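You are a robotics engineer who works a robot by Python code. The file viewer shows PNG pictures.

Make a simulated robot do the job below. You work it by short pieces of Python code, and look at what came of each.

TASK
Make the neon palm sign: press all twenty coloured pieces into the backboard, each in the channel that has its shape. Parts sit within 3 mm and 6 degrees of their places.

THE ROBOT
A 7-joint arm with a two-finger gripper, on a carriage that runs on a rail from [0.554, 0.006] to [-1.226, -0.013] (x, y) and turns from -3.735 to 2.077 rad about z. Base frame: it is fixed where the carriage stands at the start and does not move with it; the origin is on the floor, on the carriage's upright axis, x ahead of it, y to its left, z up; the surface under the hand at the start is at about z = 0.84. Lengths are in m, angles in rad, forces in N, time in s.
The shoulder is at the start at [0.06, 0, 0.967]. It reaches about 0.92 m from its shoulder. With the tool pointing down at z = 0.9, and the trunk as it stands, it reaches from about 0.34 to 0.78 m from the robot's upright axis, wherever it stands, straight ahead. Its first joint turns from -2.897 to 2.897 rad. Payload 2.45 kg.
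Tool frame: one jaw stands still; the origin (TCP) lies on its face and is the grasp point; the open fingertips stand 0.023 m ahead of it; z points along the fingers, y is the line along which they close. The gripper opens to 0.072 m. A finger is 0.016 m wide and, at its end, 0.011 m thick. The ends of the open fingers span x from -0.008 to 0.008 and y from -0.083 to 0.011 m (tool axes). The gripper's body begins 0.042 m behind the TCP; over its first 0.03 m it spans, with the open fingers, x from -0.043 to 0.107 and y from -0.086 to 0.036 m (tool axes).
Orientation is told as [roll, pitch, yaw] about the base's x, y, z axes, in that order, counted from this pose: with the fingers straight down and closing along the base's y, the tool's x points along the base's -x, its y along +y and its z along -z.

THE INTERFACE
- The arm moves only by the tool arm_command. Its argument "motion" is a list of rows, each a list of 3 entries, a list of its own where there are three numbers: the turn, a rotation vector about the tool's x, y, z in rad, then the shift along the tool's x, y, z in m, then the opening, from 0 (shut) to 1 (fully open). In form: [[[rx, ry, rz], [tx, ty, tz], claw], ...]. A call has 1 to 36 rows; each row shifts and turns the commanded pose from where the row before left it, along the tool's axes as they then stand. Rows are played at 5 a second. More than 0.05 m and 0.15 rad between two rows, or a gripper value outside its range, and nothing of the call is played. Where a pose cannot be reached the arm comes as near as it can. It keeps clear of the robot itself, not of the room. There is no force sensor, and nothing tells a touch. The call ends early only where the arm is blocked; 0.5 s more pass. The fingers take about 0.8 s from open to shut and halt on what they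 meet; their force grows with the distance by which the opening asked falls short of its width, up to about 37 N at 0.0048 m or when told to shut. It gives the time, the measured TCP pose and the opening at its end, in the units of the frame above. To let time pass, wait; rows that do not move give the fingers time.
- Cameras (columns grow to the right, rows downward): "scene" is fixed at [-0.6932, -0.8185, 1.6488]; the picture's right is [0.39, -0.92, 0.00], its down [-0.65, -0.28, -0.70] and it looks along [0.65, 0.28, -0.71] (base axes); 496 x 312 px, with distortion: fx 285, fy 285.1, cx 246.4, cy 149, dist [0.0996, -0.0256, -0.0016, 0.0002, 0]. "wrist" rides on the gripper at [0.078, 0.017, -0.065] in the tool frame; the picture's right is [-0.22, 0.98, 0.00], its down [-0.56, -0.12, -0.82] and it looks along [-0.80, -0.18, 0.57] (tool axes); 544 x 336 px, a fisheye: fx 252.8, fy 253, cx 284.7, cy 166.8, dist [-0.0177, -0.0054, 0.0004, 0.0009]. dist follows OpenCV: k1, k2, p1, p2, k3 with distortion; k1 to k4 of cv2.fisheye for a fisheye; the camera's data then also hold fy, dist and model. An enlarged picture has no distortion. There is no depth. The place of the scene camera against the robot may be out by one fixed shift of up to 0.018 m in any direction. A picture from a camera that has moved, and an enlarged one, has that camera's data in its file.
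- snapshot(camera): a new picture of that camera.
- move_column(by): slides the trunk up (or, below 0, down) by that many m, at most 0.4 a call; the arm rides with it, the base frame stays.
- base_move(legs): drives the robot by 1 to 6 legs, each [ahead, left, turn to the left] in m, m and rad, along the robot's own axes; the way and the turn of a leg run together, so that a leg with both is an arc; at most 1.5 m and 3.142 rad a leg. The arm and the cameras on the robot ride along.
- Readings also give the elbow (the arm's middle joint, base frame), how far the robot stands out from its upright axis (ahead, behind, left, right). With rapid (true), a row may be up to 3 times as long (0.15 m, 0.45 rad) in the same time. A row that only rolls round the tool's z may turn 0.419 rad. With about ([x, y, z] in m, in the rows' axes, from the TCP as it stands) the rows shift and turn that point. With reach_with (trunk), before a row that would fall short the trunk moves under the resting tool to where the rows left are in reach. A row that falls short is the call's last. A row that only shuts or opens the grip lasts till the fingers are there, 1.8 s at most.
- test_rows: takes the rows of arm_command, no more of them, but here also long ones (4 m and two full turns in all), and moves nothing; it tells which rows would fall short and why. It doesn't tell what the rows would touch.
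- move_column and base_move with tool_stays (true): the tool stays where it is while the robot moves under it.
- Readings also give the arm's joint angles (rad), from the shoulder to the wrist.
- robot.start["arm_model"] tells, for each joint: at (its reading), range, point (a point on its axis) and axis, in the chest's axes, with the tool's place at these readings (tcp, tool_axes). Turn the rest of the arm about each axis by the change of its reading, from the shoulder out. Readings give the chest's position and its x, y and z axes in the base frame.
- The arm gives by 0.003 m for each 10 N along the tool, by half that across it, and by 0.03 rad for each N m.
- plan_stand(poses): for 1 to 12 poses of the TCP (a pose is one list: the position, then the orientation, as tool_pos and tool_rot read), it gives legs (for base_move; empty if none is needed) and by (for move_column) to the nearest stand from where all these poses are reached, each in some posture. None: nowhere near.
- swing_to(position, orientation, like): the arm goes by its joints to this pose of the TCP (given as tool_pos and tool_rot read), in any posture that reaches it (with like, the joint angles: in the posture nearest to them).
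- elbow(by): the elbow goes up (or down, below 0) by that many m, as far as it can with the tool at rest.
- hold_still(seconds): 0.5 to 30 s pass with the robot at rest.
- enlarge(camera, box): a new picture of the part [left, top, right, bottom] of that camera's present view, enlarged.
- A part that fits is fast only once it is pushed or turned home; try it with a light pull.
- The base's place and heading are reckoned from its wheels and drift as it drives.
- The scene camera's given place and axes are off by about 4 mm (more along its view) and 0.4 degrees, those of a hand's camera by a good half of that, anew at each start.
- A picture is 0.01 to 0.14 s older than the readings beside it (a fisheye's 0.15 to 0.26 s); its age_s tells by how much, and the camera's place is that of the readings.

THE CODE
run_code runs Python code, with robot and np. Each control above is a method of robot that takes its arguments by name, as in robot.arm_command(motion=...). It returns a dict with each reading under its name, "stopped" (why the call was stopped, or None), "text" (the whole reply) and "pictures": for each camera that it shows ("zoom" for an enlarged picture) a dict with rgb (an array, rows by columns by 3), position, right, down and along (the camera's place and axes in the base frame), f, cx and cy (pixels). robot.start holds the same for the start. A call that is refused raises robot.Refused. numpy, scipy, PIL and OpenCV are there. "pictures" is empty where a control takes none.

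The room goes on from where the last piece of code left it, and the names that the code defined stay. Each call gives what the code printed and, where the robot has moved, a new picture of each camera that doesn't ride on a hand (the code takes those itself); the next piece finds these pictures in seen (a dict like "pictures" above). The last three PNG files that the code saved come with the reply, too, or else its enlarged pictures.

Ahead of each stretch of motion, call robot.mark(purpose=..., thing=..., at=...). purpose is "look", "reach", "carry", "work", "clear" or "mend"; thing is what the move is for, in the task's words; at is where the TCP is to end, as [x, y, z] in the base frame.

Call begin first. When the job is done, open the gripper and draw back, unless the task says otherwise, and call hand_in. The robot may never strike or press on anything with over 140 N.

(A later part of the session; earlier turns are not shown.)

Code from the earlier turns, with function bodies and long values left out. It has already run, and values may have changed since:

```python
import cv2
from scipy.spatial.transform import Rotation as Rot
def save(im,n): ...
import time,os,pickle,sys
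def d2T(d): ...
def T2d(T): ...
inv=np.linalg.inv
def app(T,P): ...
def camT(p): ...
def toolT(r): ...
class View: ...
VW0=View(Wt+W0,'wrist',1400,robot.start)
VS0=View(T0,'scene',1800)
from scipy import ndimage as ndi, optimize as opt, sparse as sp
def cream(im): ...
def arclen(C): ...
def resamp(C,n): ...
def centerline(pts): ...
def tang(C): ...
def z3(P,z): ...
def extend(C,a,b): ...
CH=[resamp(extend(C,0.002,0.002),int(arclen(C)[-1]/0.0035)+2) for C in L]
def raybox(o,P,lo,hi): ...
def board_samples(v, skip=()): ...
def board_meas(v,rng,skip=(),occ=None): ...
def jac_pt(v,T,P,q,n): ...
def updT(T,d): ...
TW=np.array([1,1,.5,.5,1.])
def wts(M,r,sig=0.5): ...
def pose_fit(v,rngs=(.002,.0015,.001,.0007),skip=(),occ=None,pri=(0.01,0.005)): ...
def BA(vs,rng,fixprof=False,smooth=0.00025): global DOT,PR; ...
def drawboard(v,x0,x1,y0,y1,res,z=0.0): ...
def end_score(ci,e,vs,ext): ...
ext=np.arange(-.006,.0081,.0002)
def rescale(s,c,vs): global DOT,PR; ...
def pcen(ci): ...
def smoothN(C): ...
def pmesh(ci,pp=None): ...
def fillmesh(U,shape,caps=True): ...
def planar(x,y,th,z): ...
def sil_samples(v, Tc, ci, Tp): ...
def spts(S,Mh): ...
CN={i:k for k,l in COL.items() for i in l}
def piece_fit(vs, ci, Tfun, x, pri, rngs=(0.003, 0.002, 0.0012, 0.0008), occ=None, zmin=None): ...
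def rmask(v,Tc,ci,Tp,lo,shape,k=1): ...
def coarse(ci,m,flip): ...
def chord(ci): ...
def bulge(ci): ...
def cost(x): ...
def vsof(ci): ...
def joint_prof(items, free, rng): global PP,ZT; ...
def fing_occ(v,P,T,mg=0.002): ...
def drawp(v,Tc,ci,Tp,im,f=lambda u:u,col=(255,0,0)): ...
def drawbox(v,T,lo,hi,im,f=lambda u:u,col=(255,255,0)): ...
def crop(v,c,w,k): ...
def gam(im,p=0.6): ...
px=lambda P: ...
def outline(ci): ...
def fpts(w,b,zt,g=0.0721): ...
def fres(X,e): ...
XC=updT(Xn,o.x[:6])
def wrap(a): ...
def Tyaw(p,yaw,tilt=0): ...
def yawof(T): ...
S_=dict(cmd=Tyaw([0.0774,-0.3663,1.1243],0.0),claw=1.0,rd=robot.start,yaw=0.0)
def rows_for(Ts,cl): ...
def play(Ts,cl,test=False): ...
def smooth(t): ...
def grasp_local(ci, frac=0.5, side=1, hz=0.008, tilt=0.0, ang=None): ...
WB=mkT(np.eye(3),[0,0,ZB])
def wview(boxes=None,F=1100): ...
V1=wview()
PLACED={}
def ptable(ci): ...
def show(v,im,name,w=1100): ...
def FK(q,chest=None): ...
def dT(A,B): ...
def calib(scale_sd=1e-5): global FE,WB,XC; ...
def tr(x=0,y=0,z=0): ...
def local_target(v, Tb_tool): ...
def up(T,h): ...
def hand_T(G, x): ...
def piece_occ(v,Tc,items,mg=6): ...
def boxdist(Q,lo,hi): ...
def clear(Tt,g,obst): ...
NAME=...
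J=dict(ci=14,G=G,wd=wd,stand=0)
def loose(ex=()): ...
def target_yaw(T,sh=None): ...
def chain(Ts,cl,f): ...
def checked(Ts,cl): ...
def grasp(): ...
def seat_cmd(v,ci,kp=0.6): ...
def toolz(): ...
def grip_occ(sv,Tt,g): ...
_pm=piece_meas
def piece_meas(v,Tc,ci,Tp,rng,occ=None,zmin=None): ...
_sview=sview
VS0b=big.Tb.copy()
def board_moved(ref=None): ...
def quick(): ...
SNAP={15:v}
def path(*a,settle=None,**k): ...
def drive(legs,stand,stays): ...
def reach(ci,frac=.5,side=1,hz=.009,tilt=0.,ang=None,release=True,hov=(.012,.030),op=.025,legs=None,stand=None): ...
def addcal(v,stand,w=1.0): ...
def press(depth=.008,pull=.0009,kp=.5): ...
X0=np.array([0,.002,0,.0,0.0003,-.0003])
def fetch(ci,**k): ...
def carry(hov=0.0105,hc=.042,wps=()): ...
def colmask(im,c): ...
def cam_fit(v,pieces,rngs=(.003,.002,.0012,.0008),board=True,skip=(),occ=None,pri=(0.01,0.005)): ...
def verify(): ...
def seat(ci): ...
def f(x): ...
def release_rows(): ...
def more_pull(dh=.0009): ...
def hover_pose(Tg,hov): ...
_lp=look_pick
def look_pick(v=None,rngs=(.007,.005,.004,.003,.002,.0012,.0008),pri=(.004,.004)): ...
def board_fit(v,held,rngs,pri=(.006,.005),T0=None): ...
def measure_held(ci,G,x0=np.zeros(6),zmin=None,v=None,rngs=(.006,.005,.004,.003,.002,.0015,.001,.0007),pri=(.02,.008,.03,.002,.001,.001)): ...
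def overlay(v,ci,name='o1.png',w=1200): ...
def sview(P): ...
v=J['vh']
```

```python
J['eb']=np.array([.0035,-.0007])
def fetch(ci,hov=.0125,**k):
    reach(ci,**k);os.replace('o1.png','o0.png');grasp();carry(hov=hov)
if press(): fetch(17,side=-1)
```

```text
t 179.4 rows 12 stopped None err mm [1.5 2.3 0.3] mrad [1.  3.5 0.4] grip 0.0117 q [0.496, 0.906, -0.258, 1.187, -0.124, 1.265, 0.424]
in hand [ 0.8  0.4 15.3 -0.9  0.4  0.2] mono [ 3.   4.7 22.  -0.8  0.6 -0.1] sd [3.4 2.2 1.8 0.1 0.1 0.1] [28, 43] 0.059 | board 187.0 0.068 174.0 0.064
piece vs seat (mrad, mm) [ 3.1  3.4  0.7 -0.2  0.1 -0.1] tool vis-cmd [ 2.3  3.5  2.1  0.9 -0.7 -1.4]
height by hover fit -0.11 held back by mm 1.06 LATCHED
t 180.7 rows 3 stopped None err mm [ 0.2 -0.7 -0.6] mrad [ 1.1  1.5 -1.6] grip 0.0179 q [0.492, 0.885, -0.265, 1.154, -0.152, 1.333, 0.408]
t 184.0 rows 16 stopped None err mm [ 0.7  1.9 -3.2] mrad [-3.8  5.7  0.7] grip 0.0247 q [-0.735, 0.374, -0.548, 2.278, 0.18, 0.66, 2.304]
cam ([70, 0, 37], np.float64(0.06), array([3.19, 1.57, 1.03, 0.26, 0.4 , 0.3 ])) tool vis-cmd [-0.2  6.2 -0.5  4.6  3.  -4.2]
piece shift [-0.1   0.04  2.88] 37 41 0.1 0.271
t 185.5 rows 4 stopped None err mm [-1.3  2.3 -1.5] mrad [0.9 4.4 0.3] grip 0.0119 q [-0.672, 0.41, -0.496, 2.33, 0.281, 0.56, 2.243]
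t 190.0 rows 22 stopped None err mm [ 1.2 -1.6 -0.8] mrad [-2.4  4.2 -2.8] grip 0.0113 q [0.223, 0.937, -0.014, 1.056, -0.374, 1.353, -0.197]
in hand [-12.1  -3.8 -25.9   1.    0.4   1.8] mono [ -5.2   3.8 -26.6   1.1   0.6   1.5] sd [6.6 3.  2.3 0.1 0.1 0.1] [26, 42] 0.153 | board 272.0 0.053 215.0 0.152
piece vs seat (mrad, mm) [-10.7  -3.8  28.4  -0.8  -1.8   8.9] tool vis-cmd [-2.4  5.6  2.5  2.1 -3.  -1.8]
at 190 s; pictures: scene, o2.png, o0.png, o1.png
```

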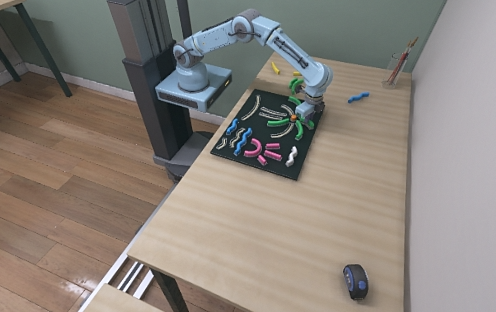

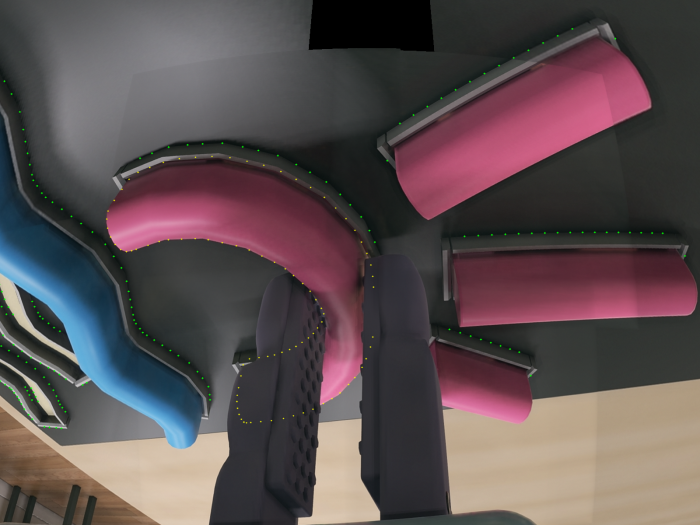

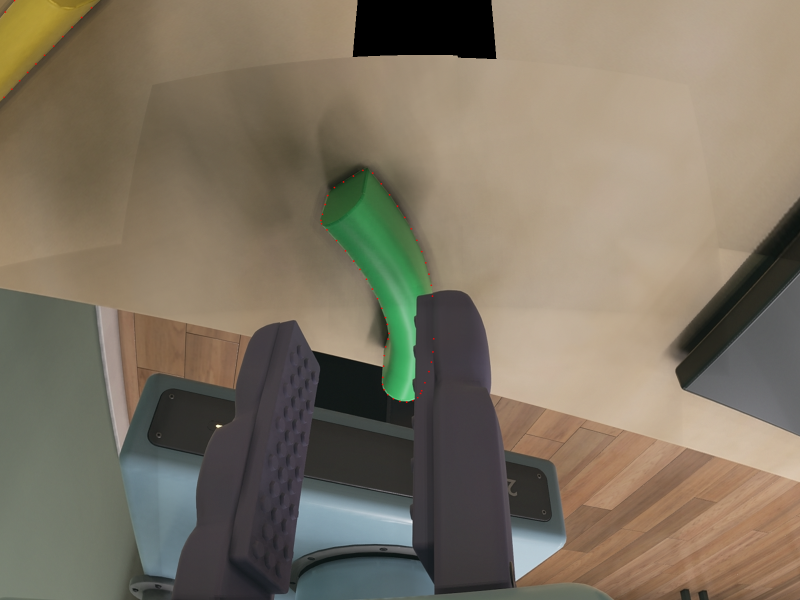

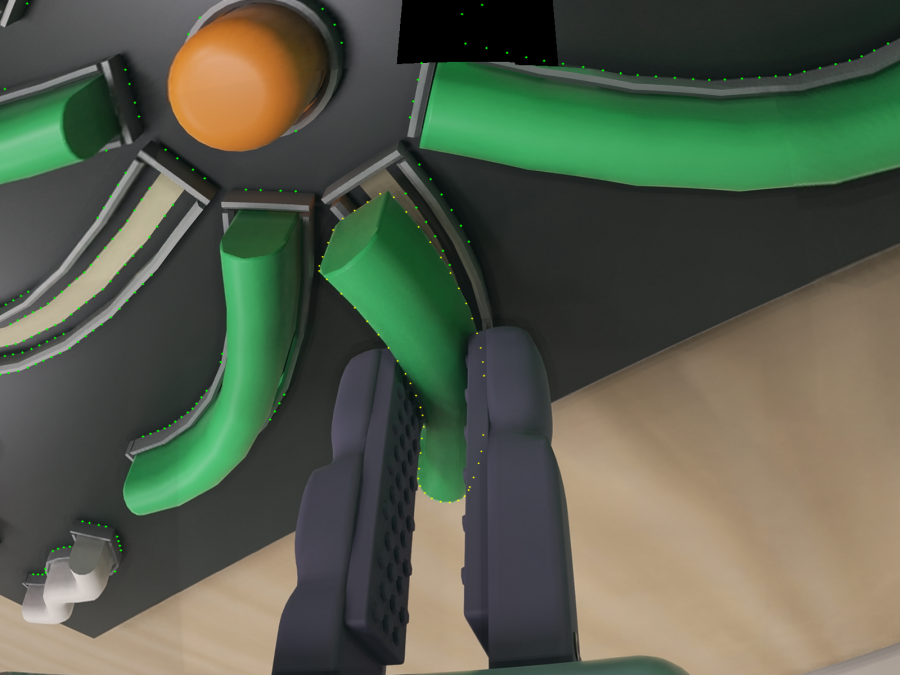

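```python
if press(): v=reach(12,frac=.27,side=-1,hz=.0082,op=.0235);print(clear(ptable(12)@J['G']@tr(0,.002),.0235,[(9,ptable(9))]))
```

```text
t 192.5 rows 12 stopped None err mm [ 0.4 -0.5 -1.3] mrad [-14.7   9.    2.6] grip 0.0113 q [0.22, 0.932, -0.017, 1.094, -0.353, 1.302, -0.155]
in hand [-18.7  -0.5 -30.3   1.5   0.7   1.1] mono [-16.1  -1.1 -30.8   0.6   0.4   2. ] sd [9.1 3.4 2.9 0.1 0.1 0.1] [13, 23] 0.15 | board 273.0 0.062 207.0 0.162
piece vs seat (mrad, mm) [-15.   -9.3   5.8   0.6   0.3   0. ] tool vis-cmd [-10.7   9.1   3.8   2.2  -2.7  -3.3]
height by hover fit -0.63 held back by mm 1.52 LATCHED
t 193.8 rows 3 stopped None err mm [-1.1  0.3 -0. ] mrad [-2.6  2.   1.6] grip 0.0172 q [0.215, 0.906, -0.023, 1.065, -0.375, 1.384, -0.183]
t 196.1 rows 11 stopped None err mm [ 1.3  0.8 -2.3] mrad [-0.2  0.8  3.5] grip 0.0228 q [-0.325, 0.623, -0.215, 1.723, -0.082, 0.949, 1.117]
cam ([75, 22, 0, 52, 54], np.float64(0.099), array([0.6 , 1.63, 0.53, 0.22, 0.1 , 0.1 ])) tool vis-cmd [ 0.4  7.4 -3.1  3.3  0.3 -3.3]
piece shift [ 0.02  0.06 -3.76] 55 76 0.074 0.193
(np.float64(6.9), 'M9')
at 196 s; pictures: scene, o2.png, o1.png
```

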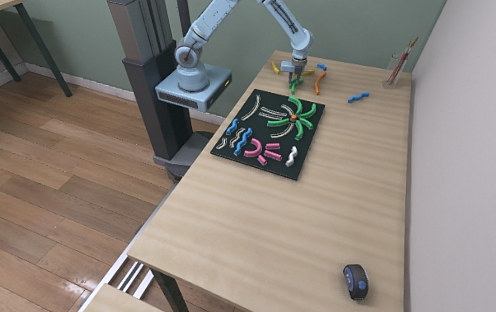

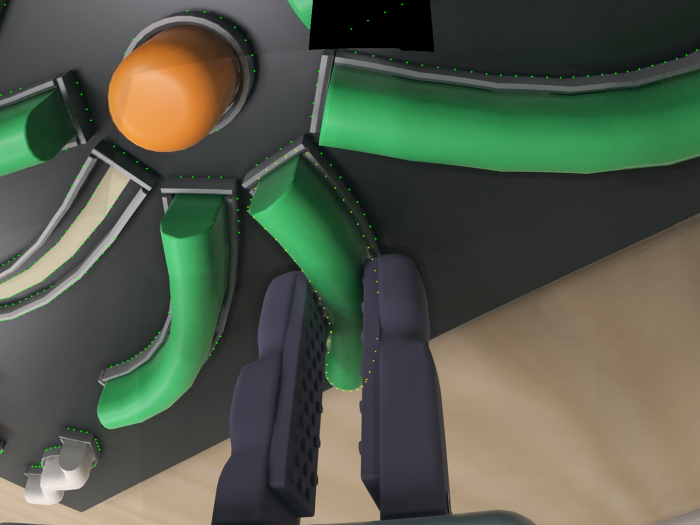

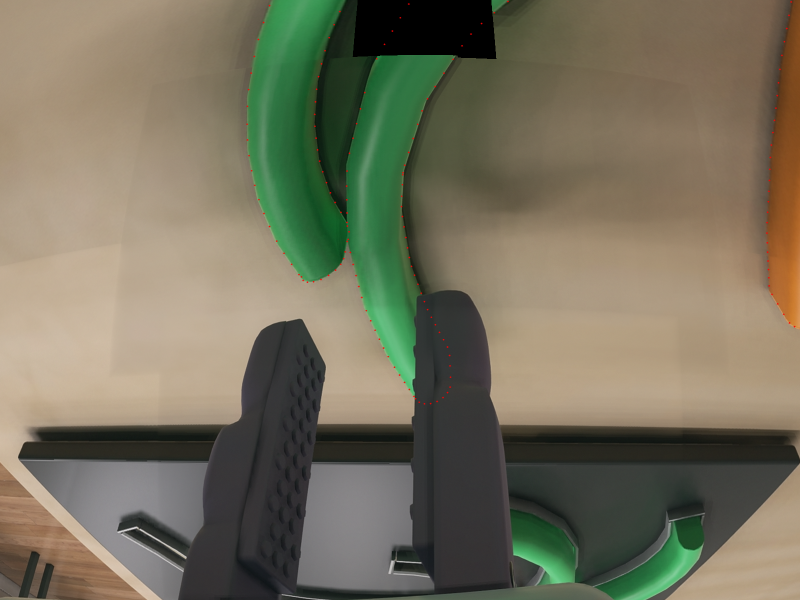

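```python
J['eb']=np.array([.0025,-.0015]);grasp();carry(hov=.0135)
```

```text
t 197.7 rows 4 stopped None err mm [ 0.9 -0.4 -2. ] mrad [0.2 8.2 4.1] grip 0.0112 q [-0.302, 0.658, -0.206, 1.754, -0.045, 0.871, 1.11]
t 203.2 rows 27 stopped None err mm [0.4 1.7 0.3] mrad [1.2 0.7 0.9] grip 0.0112 q [0.571, 0.834, 0.4, 1.337, -0.679, 1.218, -1.915]
in hand [-9.3 -4.8 -6.2 -0.   0.8  0.4] mono [-19.    1.8 -11.7  -0.3   0.9  -0.2] sd [3.6 2.3 0.8 0.1 0.  0.1] [52, 79] 0.092 | board 489.0 0.057 100.0 0.087
piece vs seat (mrad, mm) [ 7.5 -4.4  9.4  0.2  1.2 12.3] tool vis-cmd [-1.3  1.3  3.2  2.7 -1.  -0.8]
at 203 s; pictures: scene, o1.png
```

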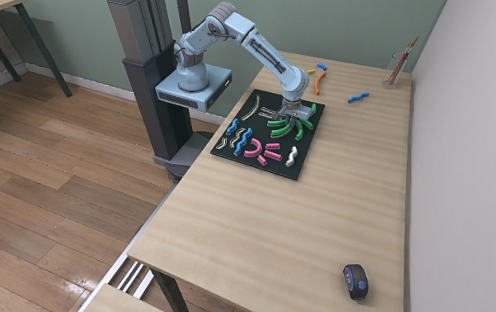

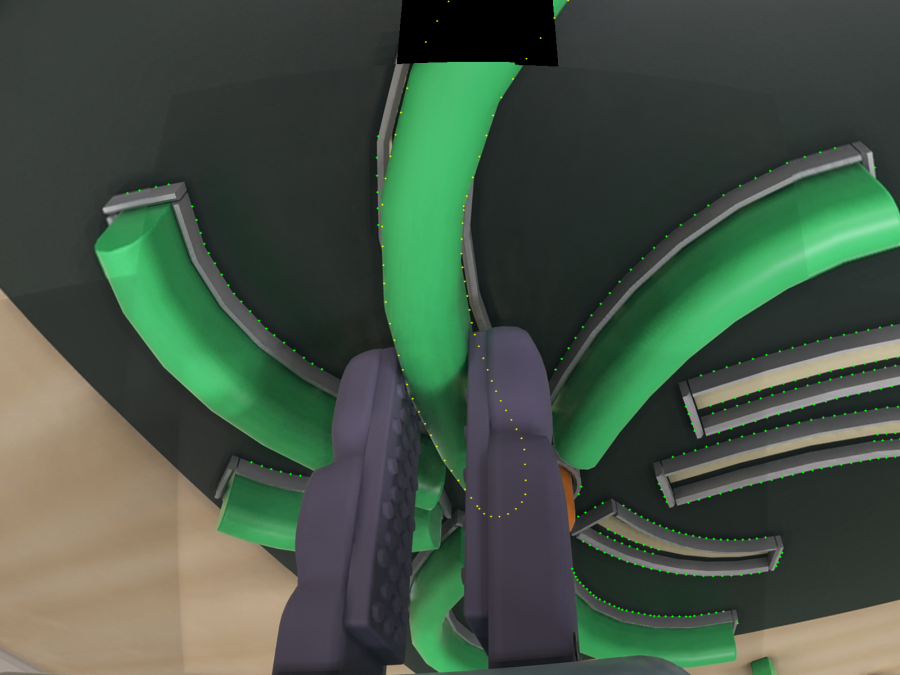

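```python
ok=press(depth=.009)
```

```text
t 205.7 rows 12 stopped None err mm [0.3 1.3 0.4] mrad [-7.5  3.9  0.4] grip 0.0112 q [0.565, 0.848, 0.393, 1.349, -0.675, 1.18, -1.885]
in hand [-10.2  -8.4  -6.7  -0.1   0.7   0.1] mono [-6.7 -3.9 -8.3 -0.1  0.7 -0.2] sd [6.4 2.9 1.  0.1 0.  0.1] [41, 46] 0.075 | board 396.0 0.061 96.0 0.11
piece vs seat (mrad, mm) [ 2.7 -2.9 -0.1 -0.   0.1  0.1] tool vis-cmd [-6.6  4.8  2.6  2.7 -0.6 -1.9]
height by hover fit -0.21 held back by mm 1.16 LATCHED
at 206 s; pictures: scene, o2.png
```

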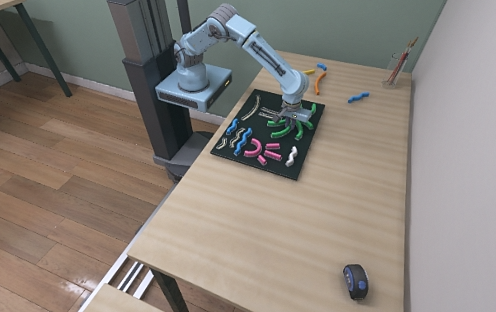

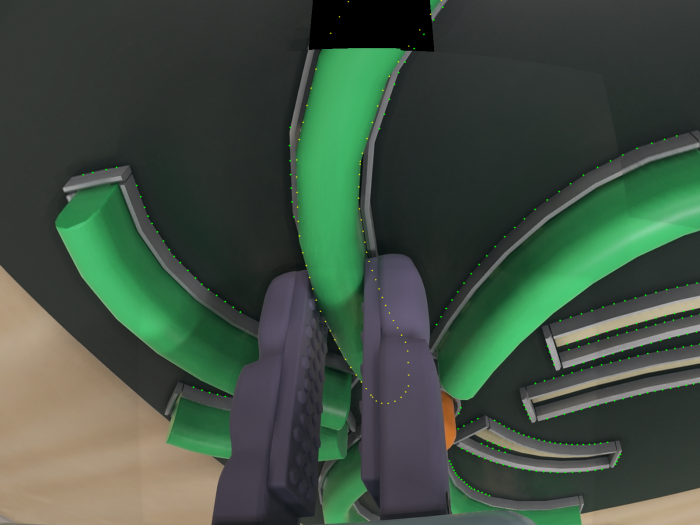

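```python
fetch(9,side=-1,hz=.0085)
```

```text
t 207.2 rows 3 stopped None err mm [1.8 0.7 0.4] mrad [-3.5  3.5  0.4] grip 0.0174 q [0.564, 0.819, 0.396, 1.332, -0.677, 1.237, -1.913]
t 209.9 rows 13 stopped None err mm [ 0.8  0.4 -1.8] mrad [-7.1  6.   5.3] grip 0.0252 q [0.079, 0.59, 0.454, 1.852, -0.604, 0.906, -1.089]
cam ([12, 67, 43, 76, 49], np.float64(0.11), array([0.48, 0.59, 0.37, 0.1 , 0.11, 0.12])) tool vis-cmd [-7.3  5.3  0.4  3.8  0.8 -2.8]
piece shift [-0.06 -0.01 -0.09] 49 49 0.083 0.191
t 211.5 rows 4 stopped None err mm [ 0.3  0.4 -1.8] mrad [-3.   6.5  4.8] grip 0.0114 q [0.045, 0.649, 0.436, 1.84, -0.613, 0.864, -1.047]
t 215.9 rows 21 stopped None err mm [1.3 2.1 0.5] mrad [-2.9  0.9  0.1] grip 0.0114 q [0.122, 0.667, -0.052, 1.621, -0.223, 0.995, 0.215]
in hand [ 7.8  3.9 11.2 -0.9  0.5 -0.2] mono [ 7.7  2.3  9.1 -0.9  0.6 -0.3] sd [5.6 2.  1.5 0.1 0.  0.1] [29, 53] 0.079 | board 388.0 0.062 141.0 0.081
piece vs seat (mrad, mm) [ 5.4  6.5 -1.  -0.1 -0.1 10.9] tool vis-cmd [-2.5  2.8 10.1  2.9  0.  -1.8]
at 216 s; pictures: scene, o0.png, o1.png
```

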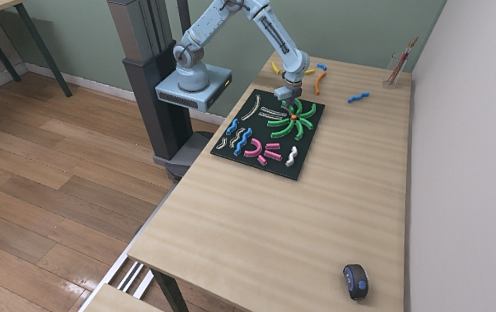

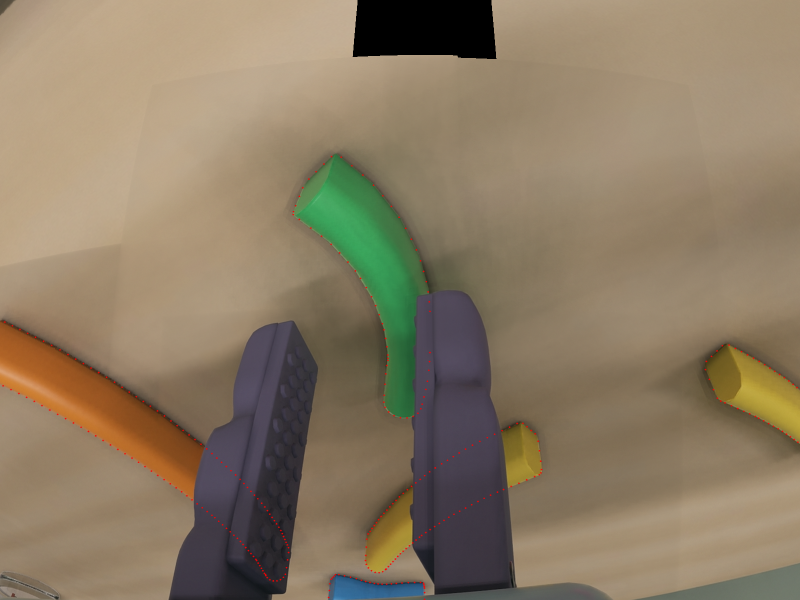

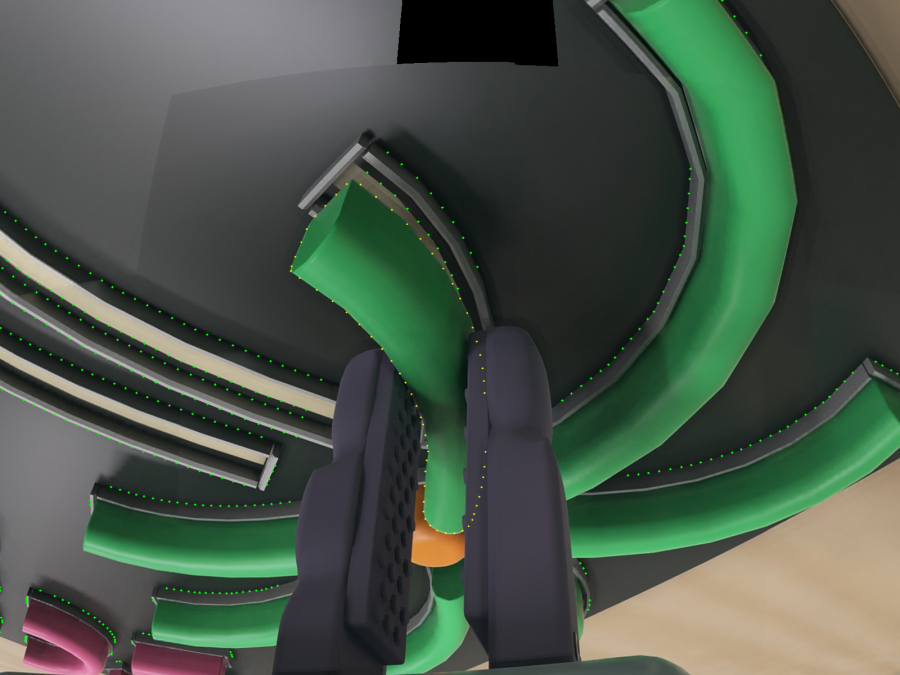

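```python
if press(): fetch(2,side=1,hz=.0085,hov=.014)
```

```text
t 218.3 rows 12 stopped None err mm [ 0.6  1.2 -1.1] mrad [-2.5 -2.  -1. ] grip 0.0114 q [0.124, 0.682, -0.051, 1.628, -0.211, 0.97, 0.218]
in hand [11.2  1.   6.7 -1.   0.6 -0.2] mono [10.   4.2 11.3 -0.9  0.5 -0.2] sd [8.2 2.1 1.8 0.1 0.1 0.1] [16, 30] 0.082 | board 348.0 0.066 118.0 0.09
piece vs seat (mrad, mm) [ 6.5  8.2 -5.6 -0.1  0.  -0. ] tool vis-cmd [-1.1 -0.   0.1  2.6  0.1 -2.7]
height by hover fit -0.04 held back by mm 0.92 LATCHED
t 220.0 rows 3 stopped None err mm [0.4 0.5 1.5] mrad [-5.   7.7 -1. ] grip 0.0171 q [0.11, 0.644, -0.061, 1.606, -0.237, 1.037, 0.211]
t 222.3 rows 11 stopped None err mm [ 0.1  2.4 -1.2] mrad [-7.3  7.5  0.2] grip 0.0251 q [-0.449, 0.881, -0.286, 1.203, -0.117, 1.281, 1.321]
cam ([69, 79, 85, 20], np.float64(0.091), array([0.29, 0.88, 0.31, 0.12, 0.07, 0.1 ])) tool vis-cmd [-3.6  7.2 -2.8  3.3  1.7 -3.5]
piece shift [ 0.27  0.01 -3.21] 67 94 0.069 0.148
t 223.9 rows 4 stopped None err mm [ 0.5  1.8 -0.9] mrad [-4.4  4.  -0.5] grip 0.0112 q [-0.428, 0.902, -0.274, 1.243, -0.08, 1.208, 1.316]
t 229.8 rows 29 stopped None err mm [-0.   3.7  0.2] mrad [-1.   4.8  0.2] grip 0.0112 q [0.7, 0.45, 0.452, 2.108, -0.524, 0.749, -1.808]
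in hand [-5.5 -0.2 -6.2 -0.7  0.6  0.8] mono [-2.3  5.  -4.4 -0.4  0.7  0.2] sd [2.8 0.6 0.5 0.1 0.  0.1] [65, 74] 0.06 | board 405.0 0.041 123.0 0.089
piece vs seat (mrad, mm) [ 1.9  4.3  7.5 -0.6  3.3 12.4] tool vis-cmd [-3.7  4.4  1.3  1.8  2.9 -0.8]
at 230 s; pictures: scene, o2.png, o0.png, o1.png
```

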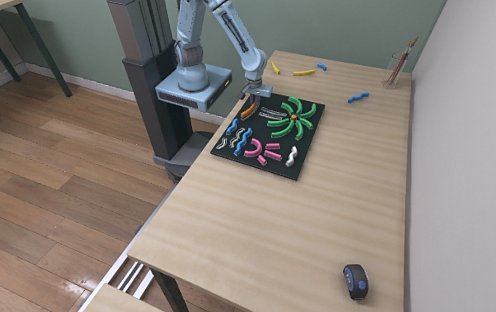

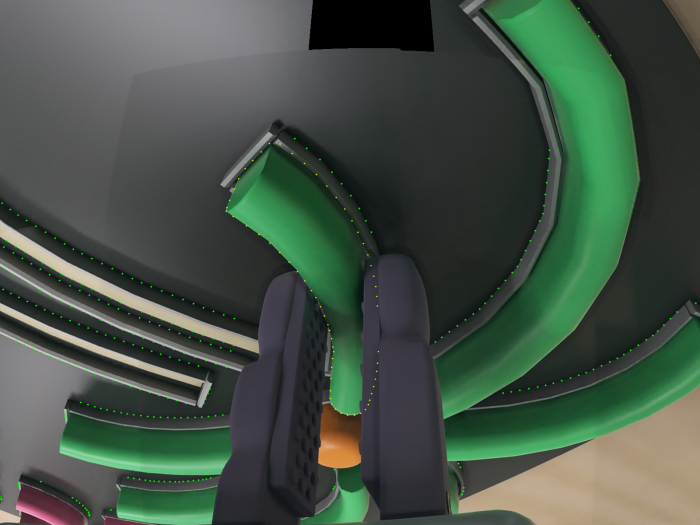

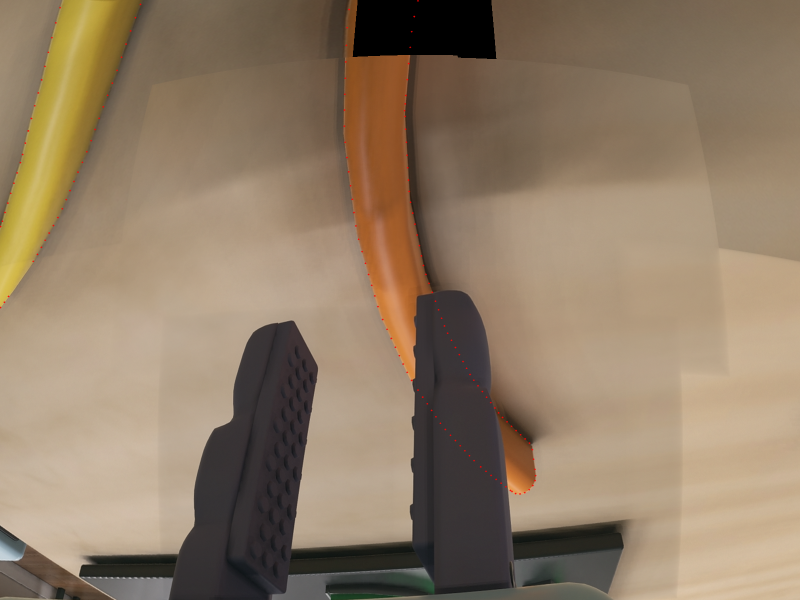

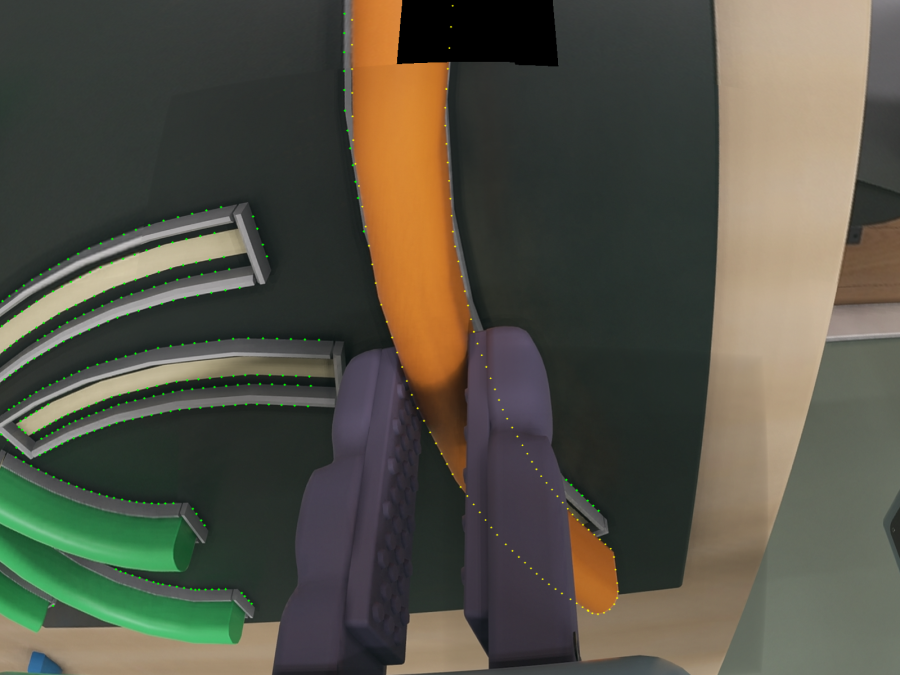

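```python
if press(depth=.009): J['eb']=np.array([.0025,.001]);fetch(4,side=-1,hz=.0085,hov=.014)
```

```text
t 232.3 rows 12 stopped None err mm [-0.6  3.3 -0.9] mrad [-2.1  5.9  0.7] grip 0.0112 q [0.682, 0.48, 0.436, 2.107, -0.534, 0.719, -1.775]
in hand [-7.6 -2.9 -4.7 -0.9  0.6  0.6] mono [-9.8 -1.6 -4.6 -1.   0.6  0.6] sd [5.3 0.9 0.6 0.2 0.  0.1] [40, 41] 0.047 | board 385.0 0.046 96.0 0.129
piece vs seat (mrad, mm) [ 4.6 -0.5  1.2 -0.1  0.   0.1] tool vis-cmd [-3.1  4.4  4.   1.5  2.8 -1.9]
height by hover fit -0.13 held back by mm 1.03 LATCHED
t 233.9 rows 3 stopped None err mm [-0.7  0.1  0.6] mrad [-2.1  5.9  0.7] grip 0.0171 q [0.703, 0.438, 0.464, 2.086, -0.515, 0.792, -1.829]
t 236.7 rows 14 stopped None err mm [ 0.5  2.5 -1.2] mrad [-5.8  8.   4.7] grip 0.0251 q [-0.281, 0.689, 0.241, 1.592, -0.487, 1.031, -0.302]
cam ([41, 50], np.float64(0.101), array([2.56, 3.12, 1.09, 0.39, 0.32, 0.59])) tool vis-cmd [-6.3  5.9  5.   3.4  1.9 -2.6]
piece shift [-0.03  0.02 -1.29] 50 50 0.092 0.148
t 238.3 rows 4 stopped None err mm [ 0.9  0.9 -0.6] mrad [-2.4  7.3  2.9] grip 0.0107 q [-0.288, 0.757, 0.236, 1.546, -0.482, 1.014, -0.291]
t 241.4 rows 15 stopped None err mm [3.2 1.4 0.1] mrad [-2.7  8.9  3.3] grip 0.0107 q [0.318, 0.571, 0.08, 1.813, -0.305, 0.88, -0.407]
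in hand [-14.8  -2.7  -3.2   0.8   0.7  -0.3] mono [-4.1  1.7 -2.7  1.1  0.9 -0.8] sd [4.  1.6 1.3 0.1 0.  0.1] [37, 69] 0.097 | board 291.0 0.067 201.0 0.111
piece vs seat (mrad, mm) [-8.3 -4.4 10.4  1.9  1.  12.9] tool vis-cmd [-5.3 10.3  7.1  3.8  1.4 -1.4]
at 241 s; pictures: scene, o2.png, o0.png, o1.png
```

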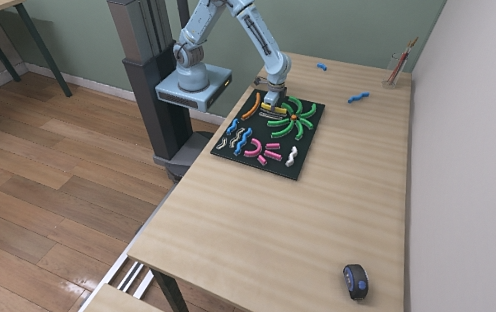

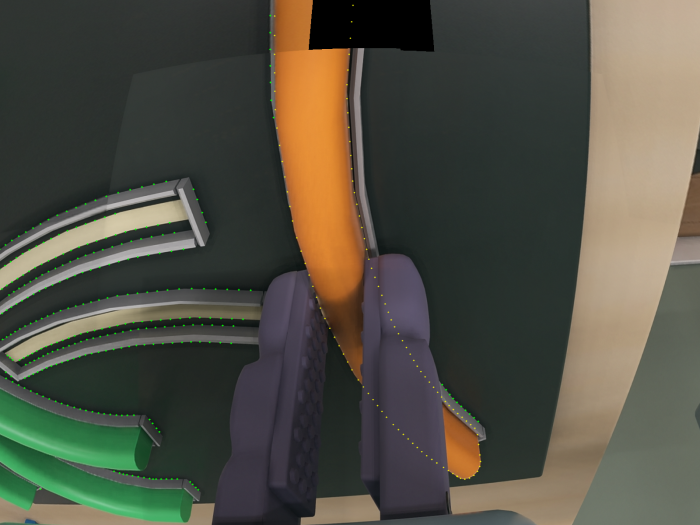

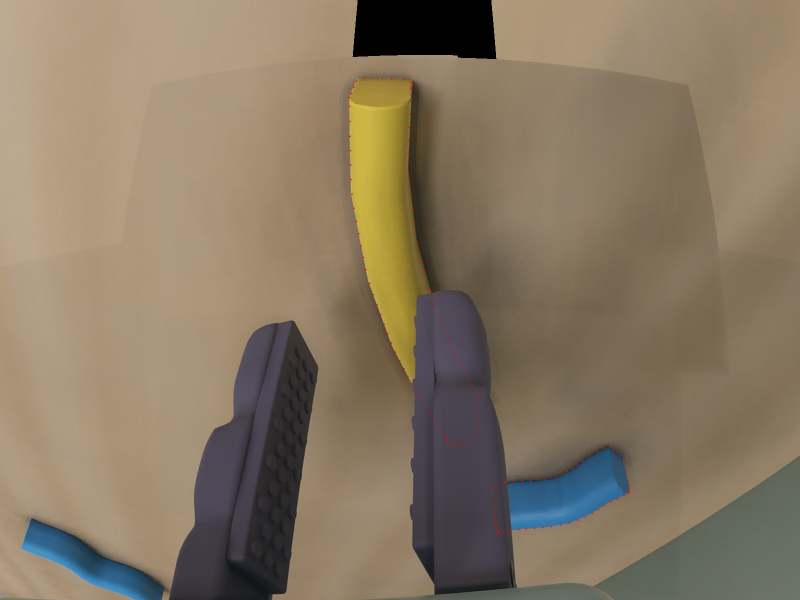

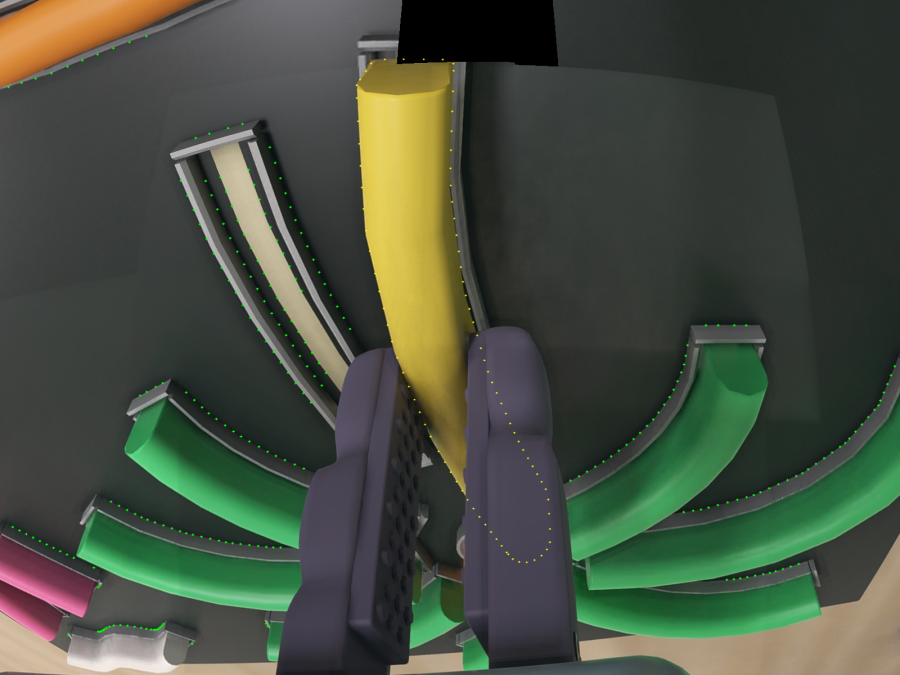

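```python
if press(): fetch(6,side=-1,hz=.0088,hov=.015)
```

```text
t 243.9 rows 12 stopped None err mm [1.5 1.  0.9] mrad [-3.3 -2.1  2.7] grip 0.0107 q [0.326, 0.593, 0.082, 1.808, -0.291, 0.864, -0.403]
in hand [ -8.6 -23.7   0.5   0.9   0.6  -0.3] mono [-14.9  -4.3   7.5   1.3   0.6  -0.4] sd [9.  2.  1.7 0.1 0.1 0.1] [19, 34] 0.076 | board 266.0 0.075 182.0 0.102
piece vs seat (mrad, mm) [-26.3  -7.8  -5.7  -0.5  -0.6   2.1] tool vis-cmd [-6.6  0.2  5.2  3.2  1.  -0.1]
height by hover fit 2.17 held back by mm -1.29 CHECK
at 244 s; pictures: scene, o2.png
```

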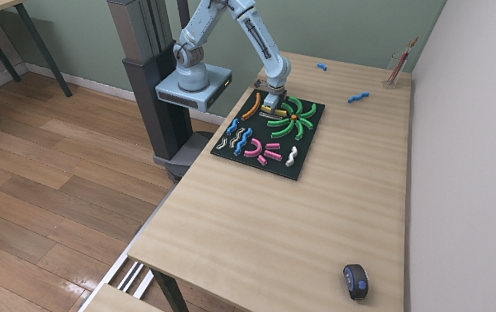

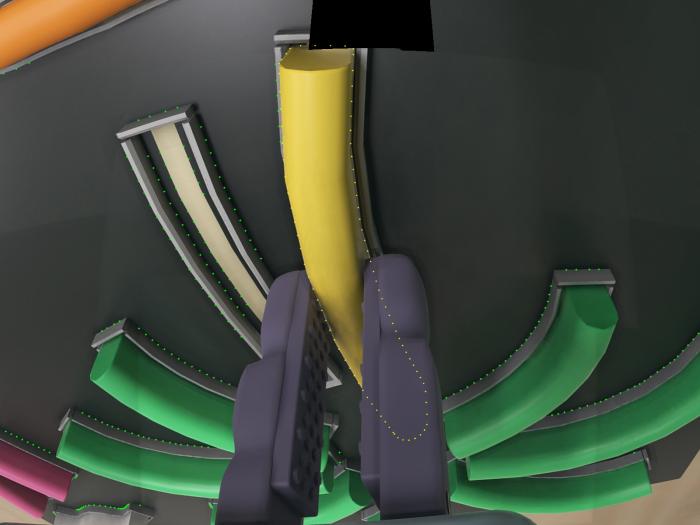

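```python
w=J['vp'];sv=w.sv
im=cv2.resize(sv.img,None,fx=4,fy=4,interpolation=cv2.INTER_CUBIC);u=(sv.proj(app(w.Tp,np.zeros((1,3))),sv.Tb)[0]*4).astype(int);im=im[max(0,u[1]-350):u[1]+300,max(0,u[0]-550):u[0]+550];save(gam(im,.8),'o1.png')
z=robot.enlarge(camera='wrist',box=[215,0,315,50])['pictures']['zoom'];save(gam(cv2.resize(z['rgb'],None,fx=1.6,fy=1.6,interpolation=cv2.INTER_CUBIC),.7),'o2.png')
# check the channel's ends in earlier close views
for nm,v in (('leaf12',None),):pass
v=J['vh'];print(arclen(CH[4])[-1],CH[4][[0,-1]])
for e in (0,1):
    for nm,vs in (('W0',[VW0]),('S0',[VS0]),('V1',[V1]),('snap',[SNAP[15]])):
        s=ndi.gaussian_filter1d(end_score(4,e,vs,ext),1.);print(e,nm,round(ext[s.argmax()]*1e3,1),s.max().round(2),end='; ')
    print()
a=drawboard(VW0,.21,.29,-.62,-.47,.00015);b=drawboard(VS0,.21,.29,-.62,-.47,.00015);save(np.concatenate([a,b],1),'o3.png')
```

```text
0.1125790826629598 [[ 0.25799236 -0.5967081 ]
 [ 0.26288731 -0.48571031]]
0 W0 -0.0 1.99; 0 S0 -6.0 0.0; 0 V1 -0.0 2.0; 0 snap -0.2 1.29; 
1 W0 -0.2 0.81; 1 S0 -0.0 2.0; 1 V1 -0.2 1.88; 1 snap -6.0 0.0;
at 244 s; pictures: o1.png, o2.png, o3.png
```

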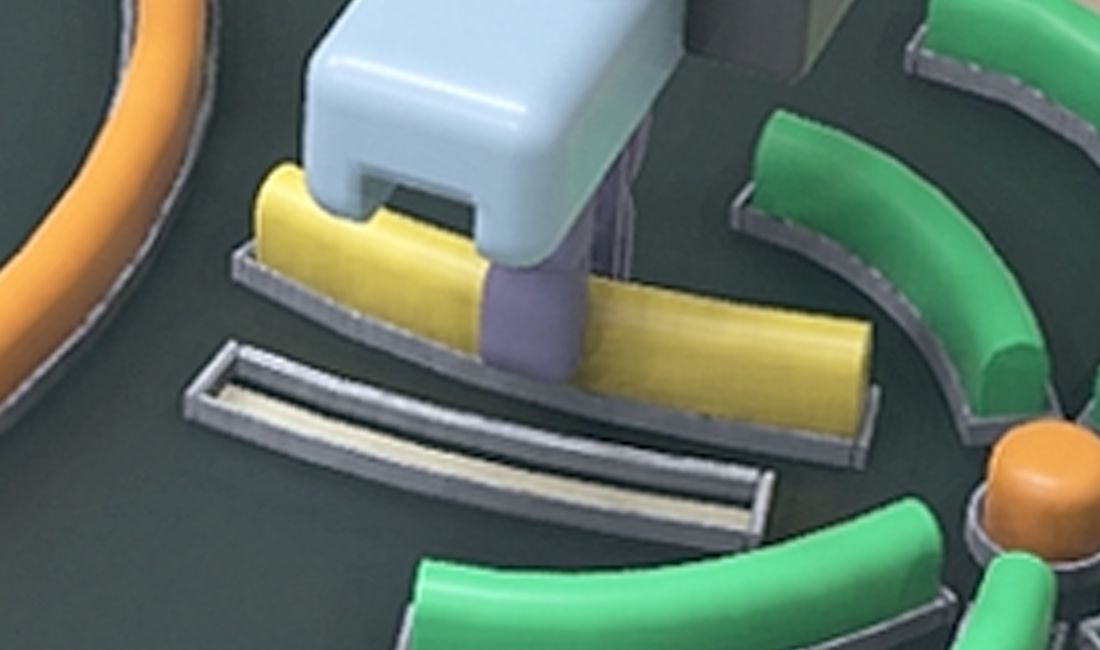

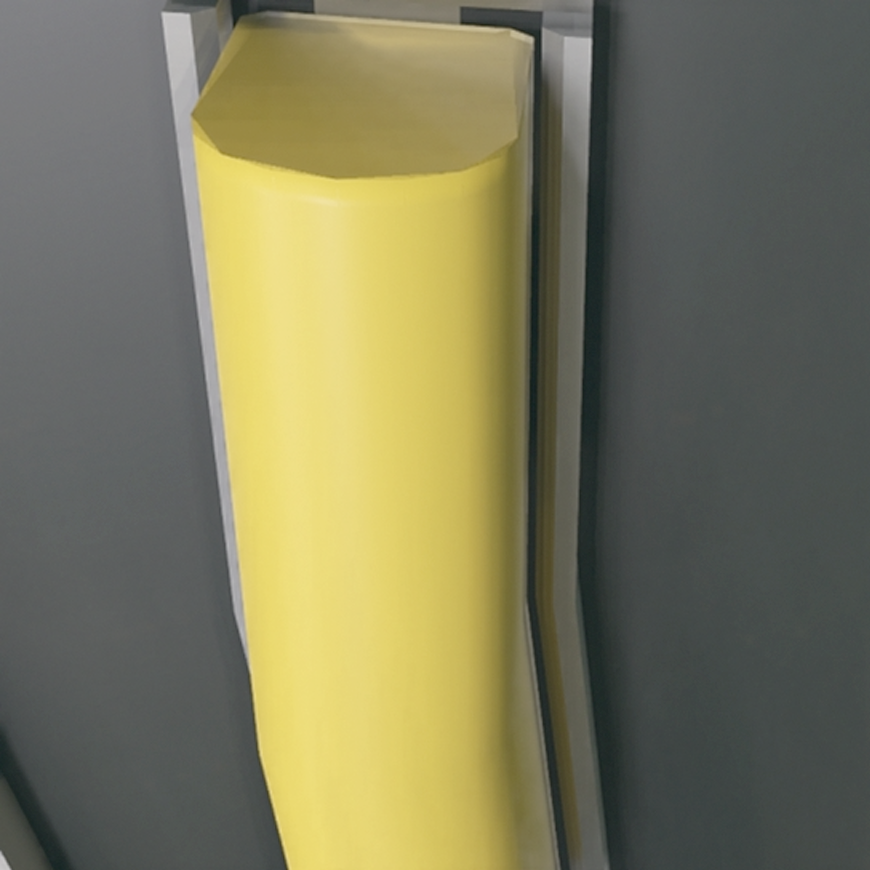

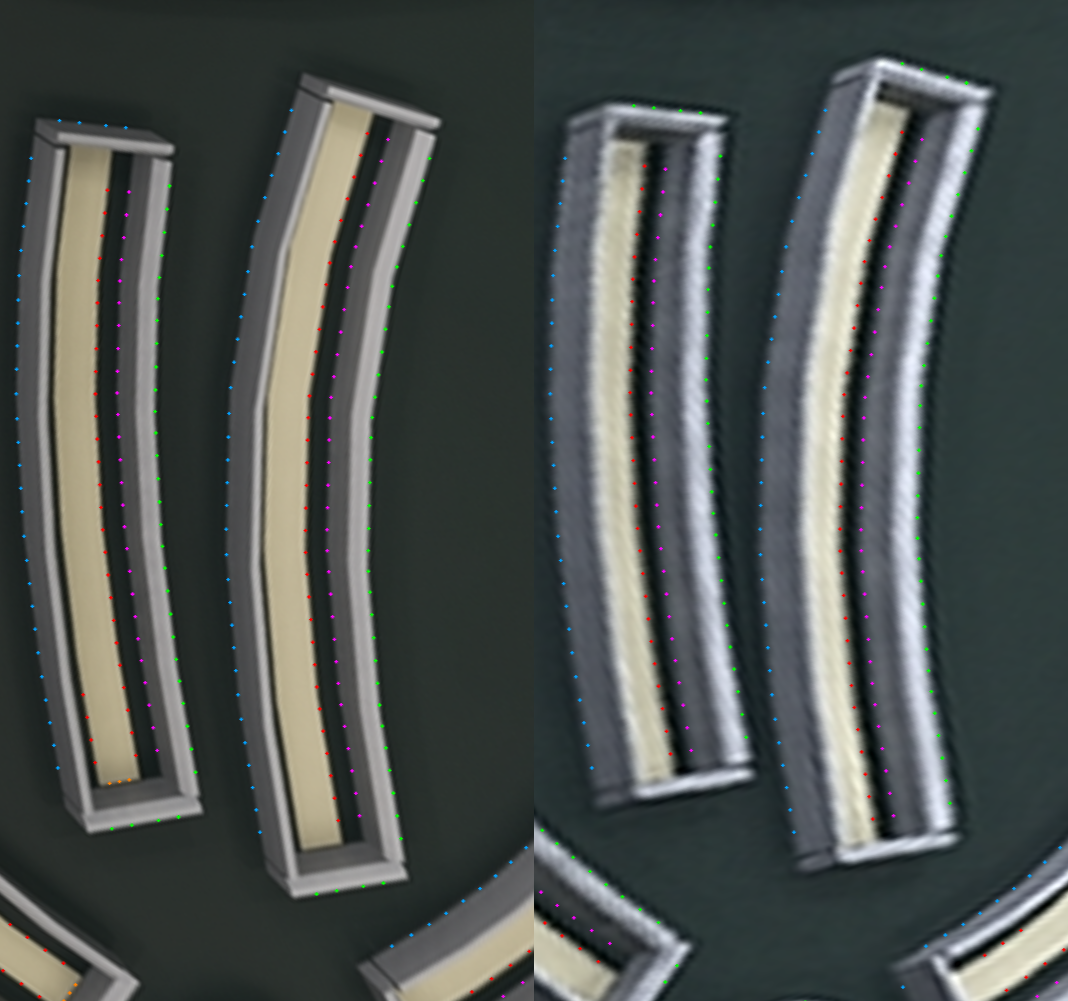

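```python
robot.mark(purpose='mend',thing=NAME[4],at=J['Tc'][:3,3].tolist())
w=J['vp'];Tc=seat_cmd(w,4,.85);A=S_['cmd']
r=play([up(A,.004),up(Tc,.009)]+[up(Tc,.009)]*3,[0]*5)
v=wview();v.cmd=S_['cmd'].copy();v.Tb=inv(WB)@updT(v.cmd,dT(WB@w.Tb@inv(XC),w.cmd))@XC
J['vh']=measure_held(4,J['G'],w.x,v=v,pri=(.02,.02,.03,.002,.001,.001));overlay(v,4,w=800)
```

```text
t 245.0 rows 5 stopped None err mm [-0.2  0.8  0.2] mrad [ 0.7 -0.1  3. ] grip 0.0107 q [0.321, 0.593, 0.079, 1.784, -0.314, 0.922, -0.422]
in hand [-21.2 -28.1  -0.1   0.9   0.6  -0.4] mono [-17.7 -19.    2.7   1.    0.6  -0.4] sd [4.3 1.8 1.4 0.1 0.1 0.1] [33, 67] 0.133 | board 314.0 0.071 207.0 0.112
piece vs seat (mrad, mm) [ -4.3 -18.4   1.1  -1.7  -0.5   8.8] tool vis-cmd [-2.   2.8  6.   1.4  0.4 -0.5]
at 245 s; pictures: scene, o1.png
```

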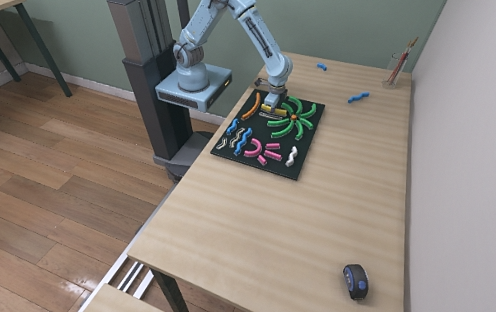

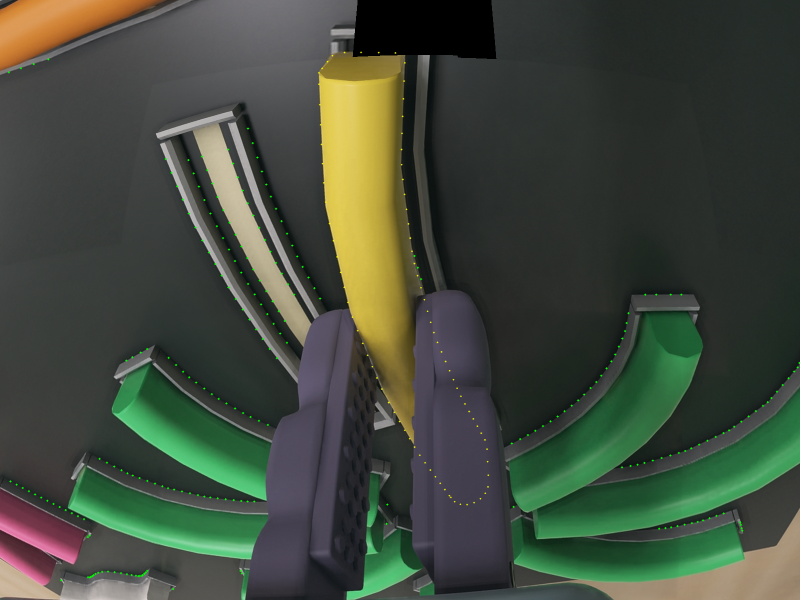

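```python
def nudge(h=.0065,kp=.5):
    w=J['vh'];ci=J['ci'];Tc=seat_cmd(w,ci,kp);r=play([up(Tc,h)]*4,[0]*4)
    v=wview();v.cmd=S_['cmd'].copy();v.Tb=inv(WB)@updT(v.cmd,dT(WB@w.Tb@inv(XC),w.cmd))@XC
    J['vh']=measure_held(ci,J['G'],w.x,v=v,pri=(.02,.02,.03,.002,.001,.001),rngs=(.003,.002,.0015,.001,.0007));overlay(v,ci,w=700);return dT(v.Tp,seat(ci))
def press(depth=.008,pull=.0009,kp=.5):
    ci,G,v=J['ci'],J['G'],J['vh'];addcal(v,J['stand'])
    d=dT(v.Tp,seat(ci));assert np.abs(d[3:5]).max()<.008 and abs(d[2])<.07 and (d[5]>.007 or np.abs(d[3:5]).max()<.001),d
    Tc=J['Tc']=seat_cmd(v,ci,kp)
    robot.mark(purpose='work',thing=NAME[ci],at=Tc[:3,3].tolist())
    hs=([min(d[5],.009),.006] if d[5]>.0075 else [.005])+[.003,0,-depth*.55,-depth,-depth,-.0035,-.001,pull,pull,pull]
    r=play([up(Tc,h) for h in hs],[0]*len(hs));return verify()
d=nudge()
if np.abs(d[3:5]).max()<.0009: ok=press(kp=.3)
```

```text
t 245.9 rows 4 stopped None err mm [-1.2  1.8  0.5] mrad [-3.2 -0.   3.1] grip 0.0107 q [0.319, 0.595, 0.079, 1.791, -0.311, 0.911, -0.417]
in hand [-20.3 -34.5   0.4   1.    0.6  -0.2] mono [-16.1 -19.7   2.2   1.    0.6  -0.4] sd [4.6 1.9 1.4 0.1 0.  0.1] [30, 68] 0.144 | board 295.0 0.078 212.0 0.102
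piece vs seat (mrad, mm) [-11.8 -17.2   0.5  -0.4   0.1   5.8] tool vis-cmd [-5.   2.9  7.   1.1  0.6 -1. ]
t 248.2 rows 11 stopped None err mm [ 0.4  0.7 -0.6] mrad [-5.5  6.   2.8] grip 0.0107 q [0.314, 0.604, 0.073, 1.794, -0.311, 0.897, -0.407]
in hand [-14.4 -27.9   0.8   0.9   0.6  -0.2] mono [-18.8 -32.8   0.2   1.    0.6  -0.2] sd [9.  1.9 1.5 0.1 0.1 0.1] [20, 36] 0.085 | board 265.0 0.073 197.0 0.099
piece vs seat (mrad, mm) [-3.2 -8.2  0.2 -0.1  0.1  0.1] tool vis-cmd [-6.6  6.4  7.4  1.2  0.8 -1.8]
height by hover fit 0.11 held back by mm 0.8 LATCHED
at 248 s; pictures: scene, o1.png, o2.png
```

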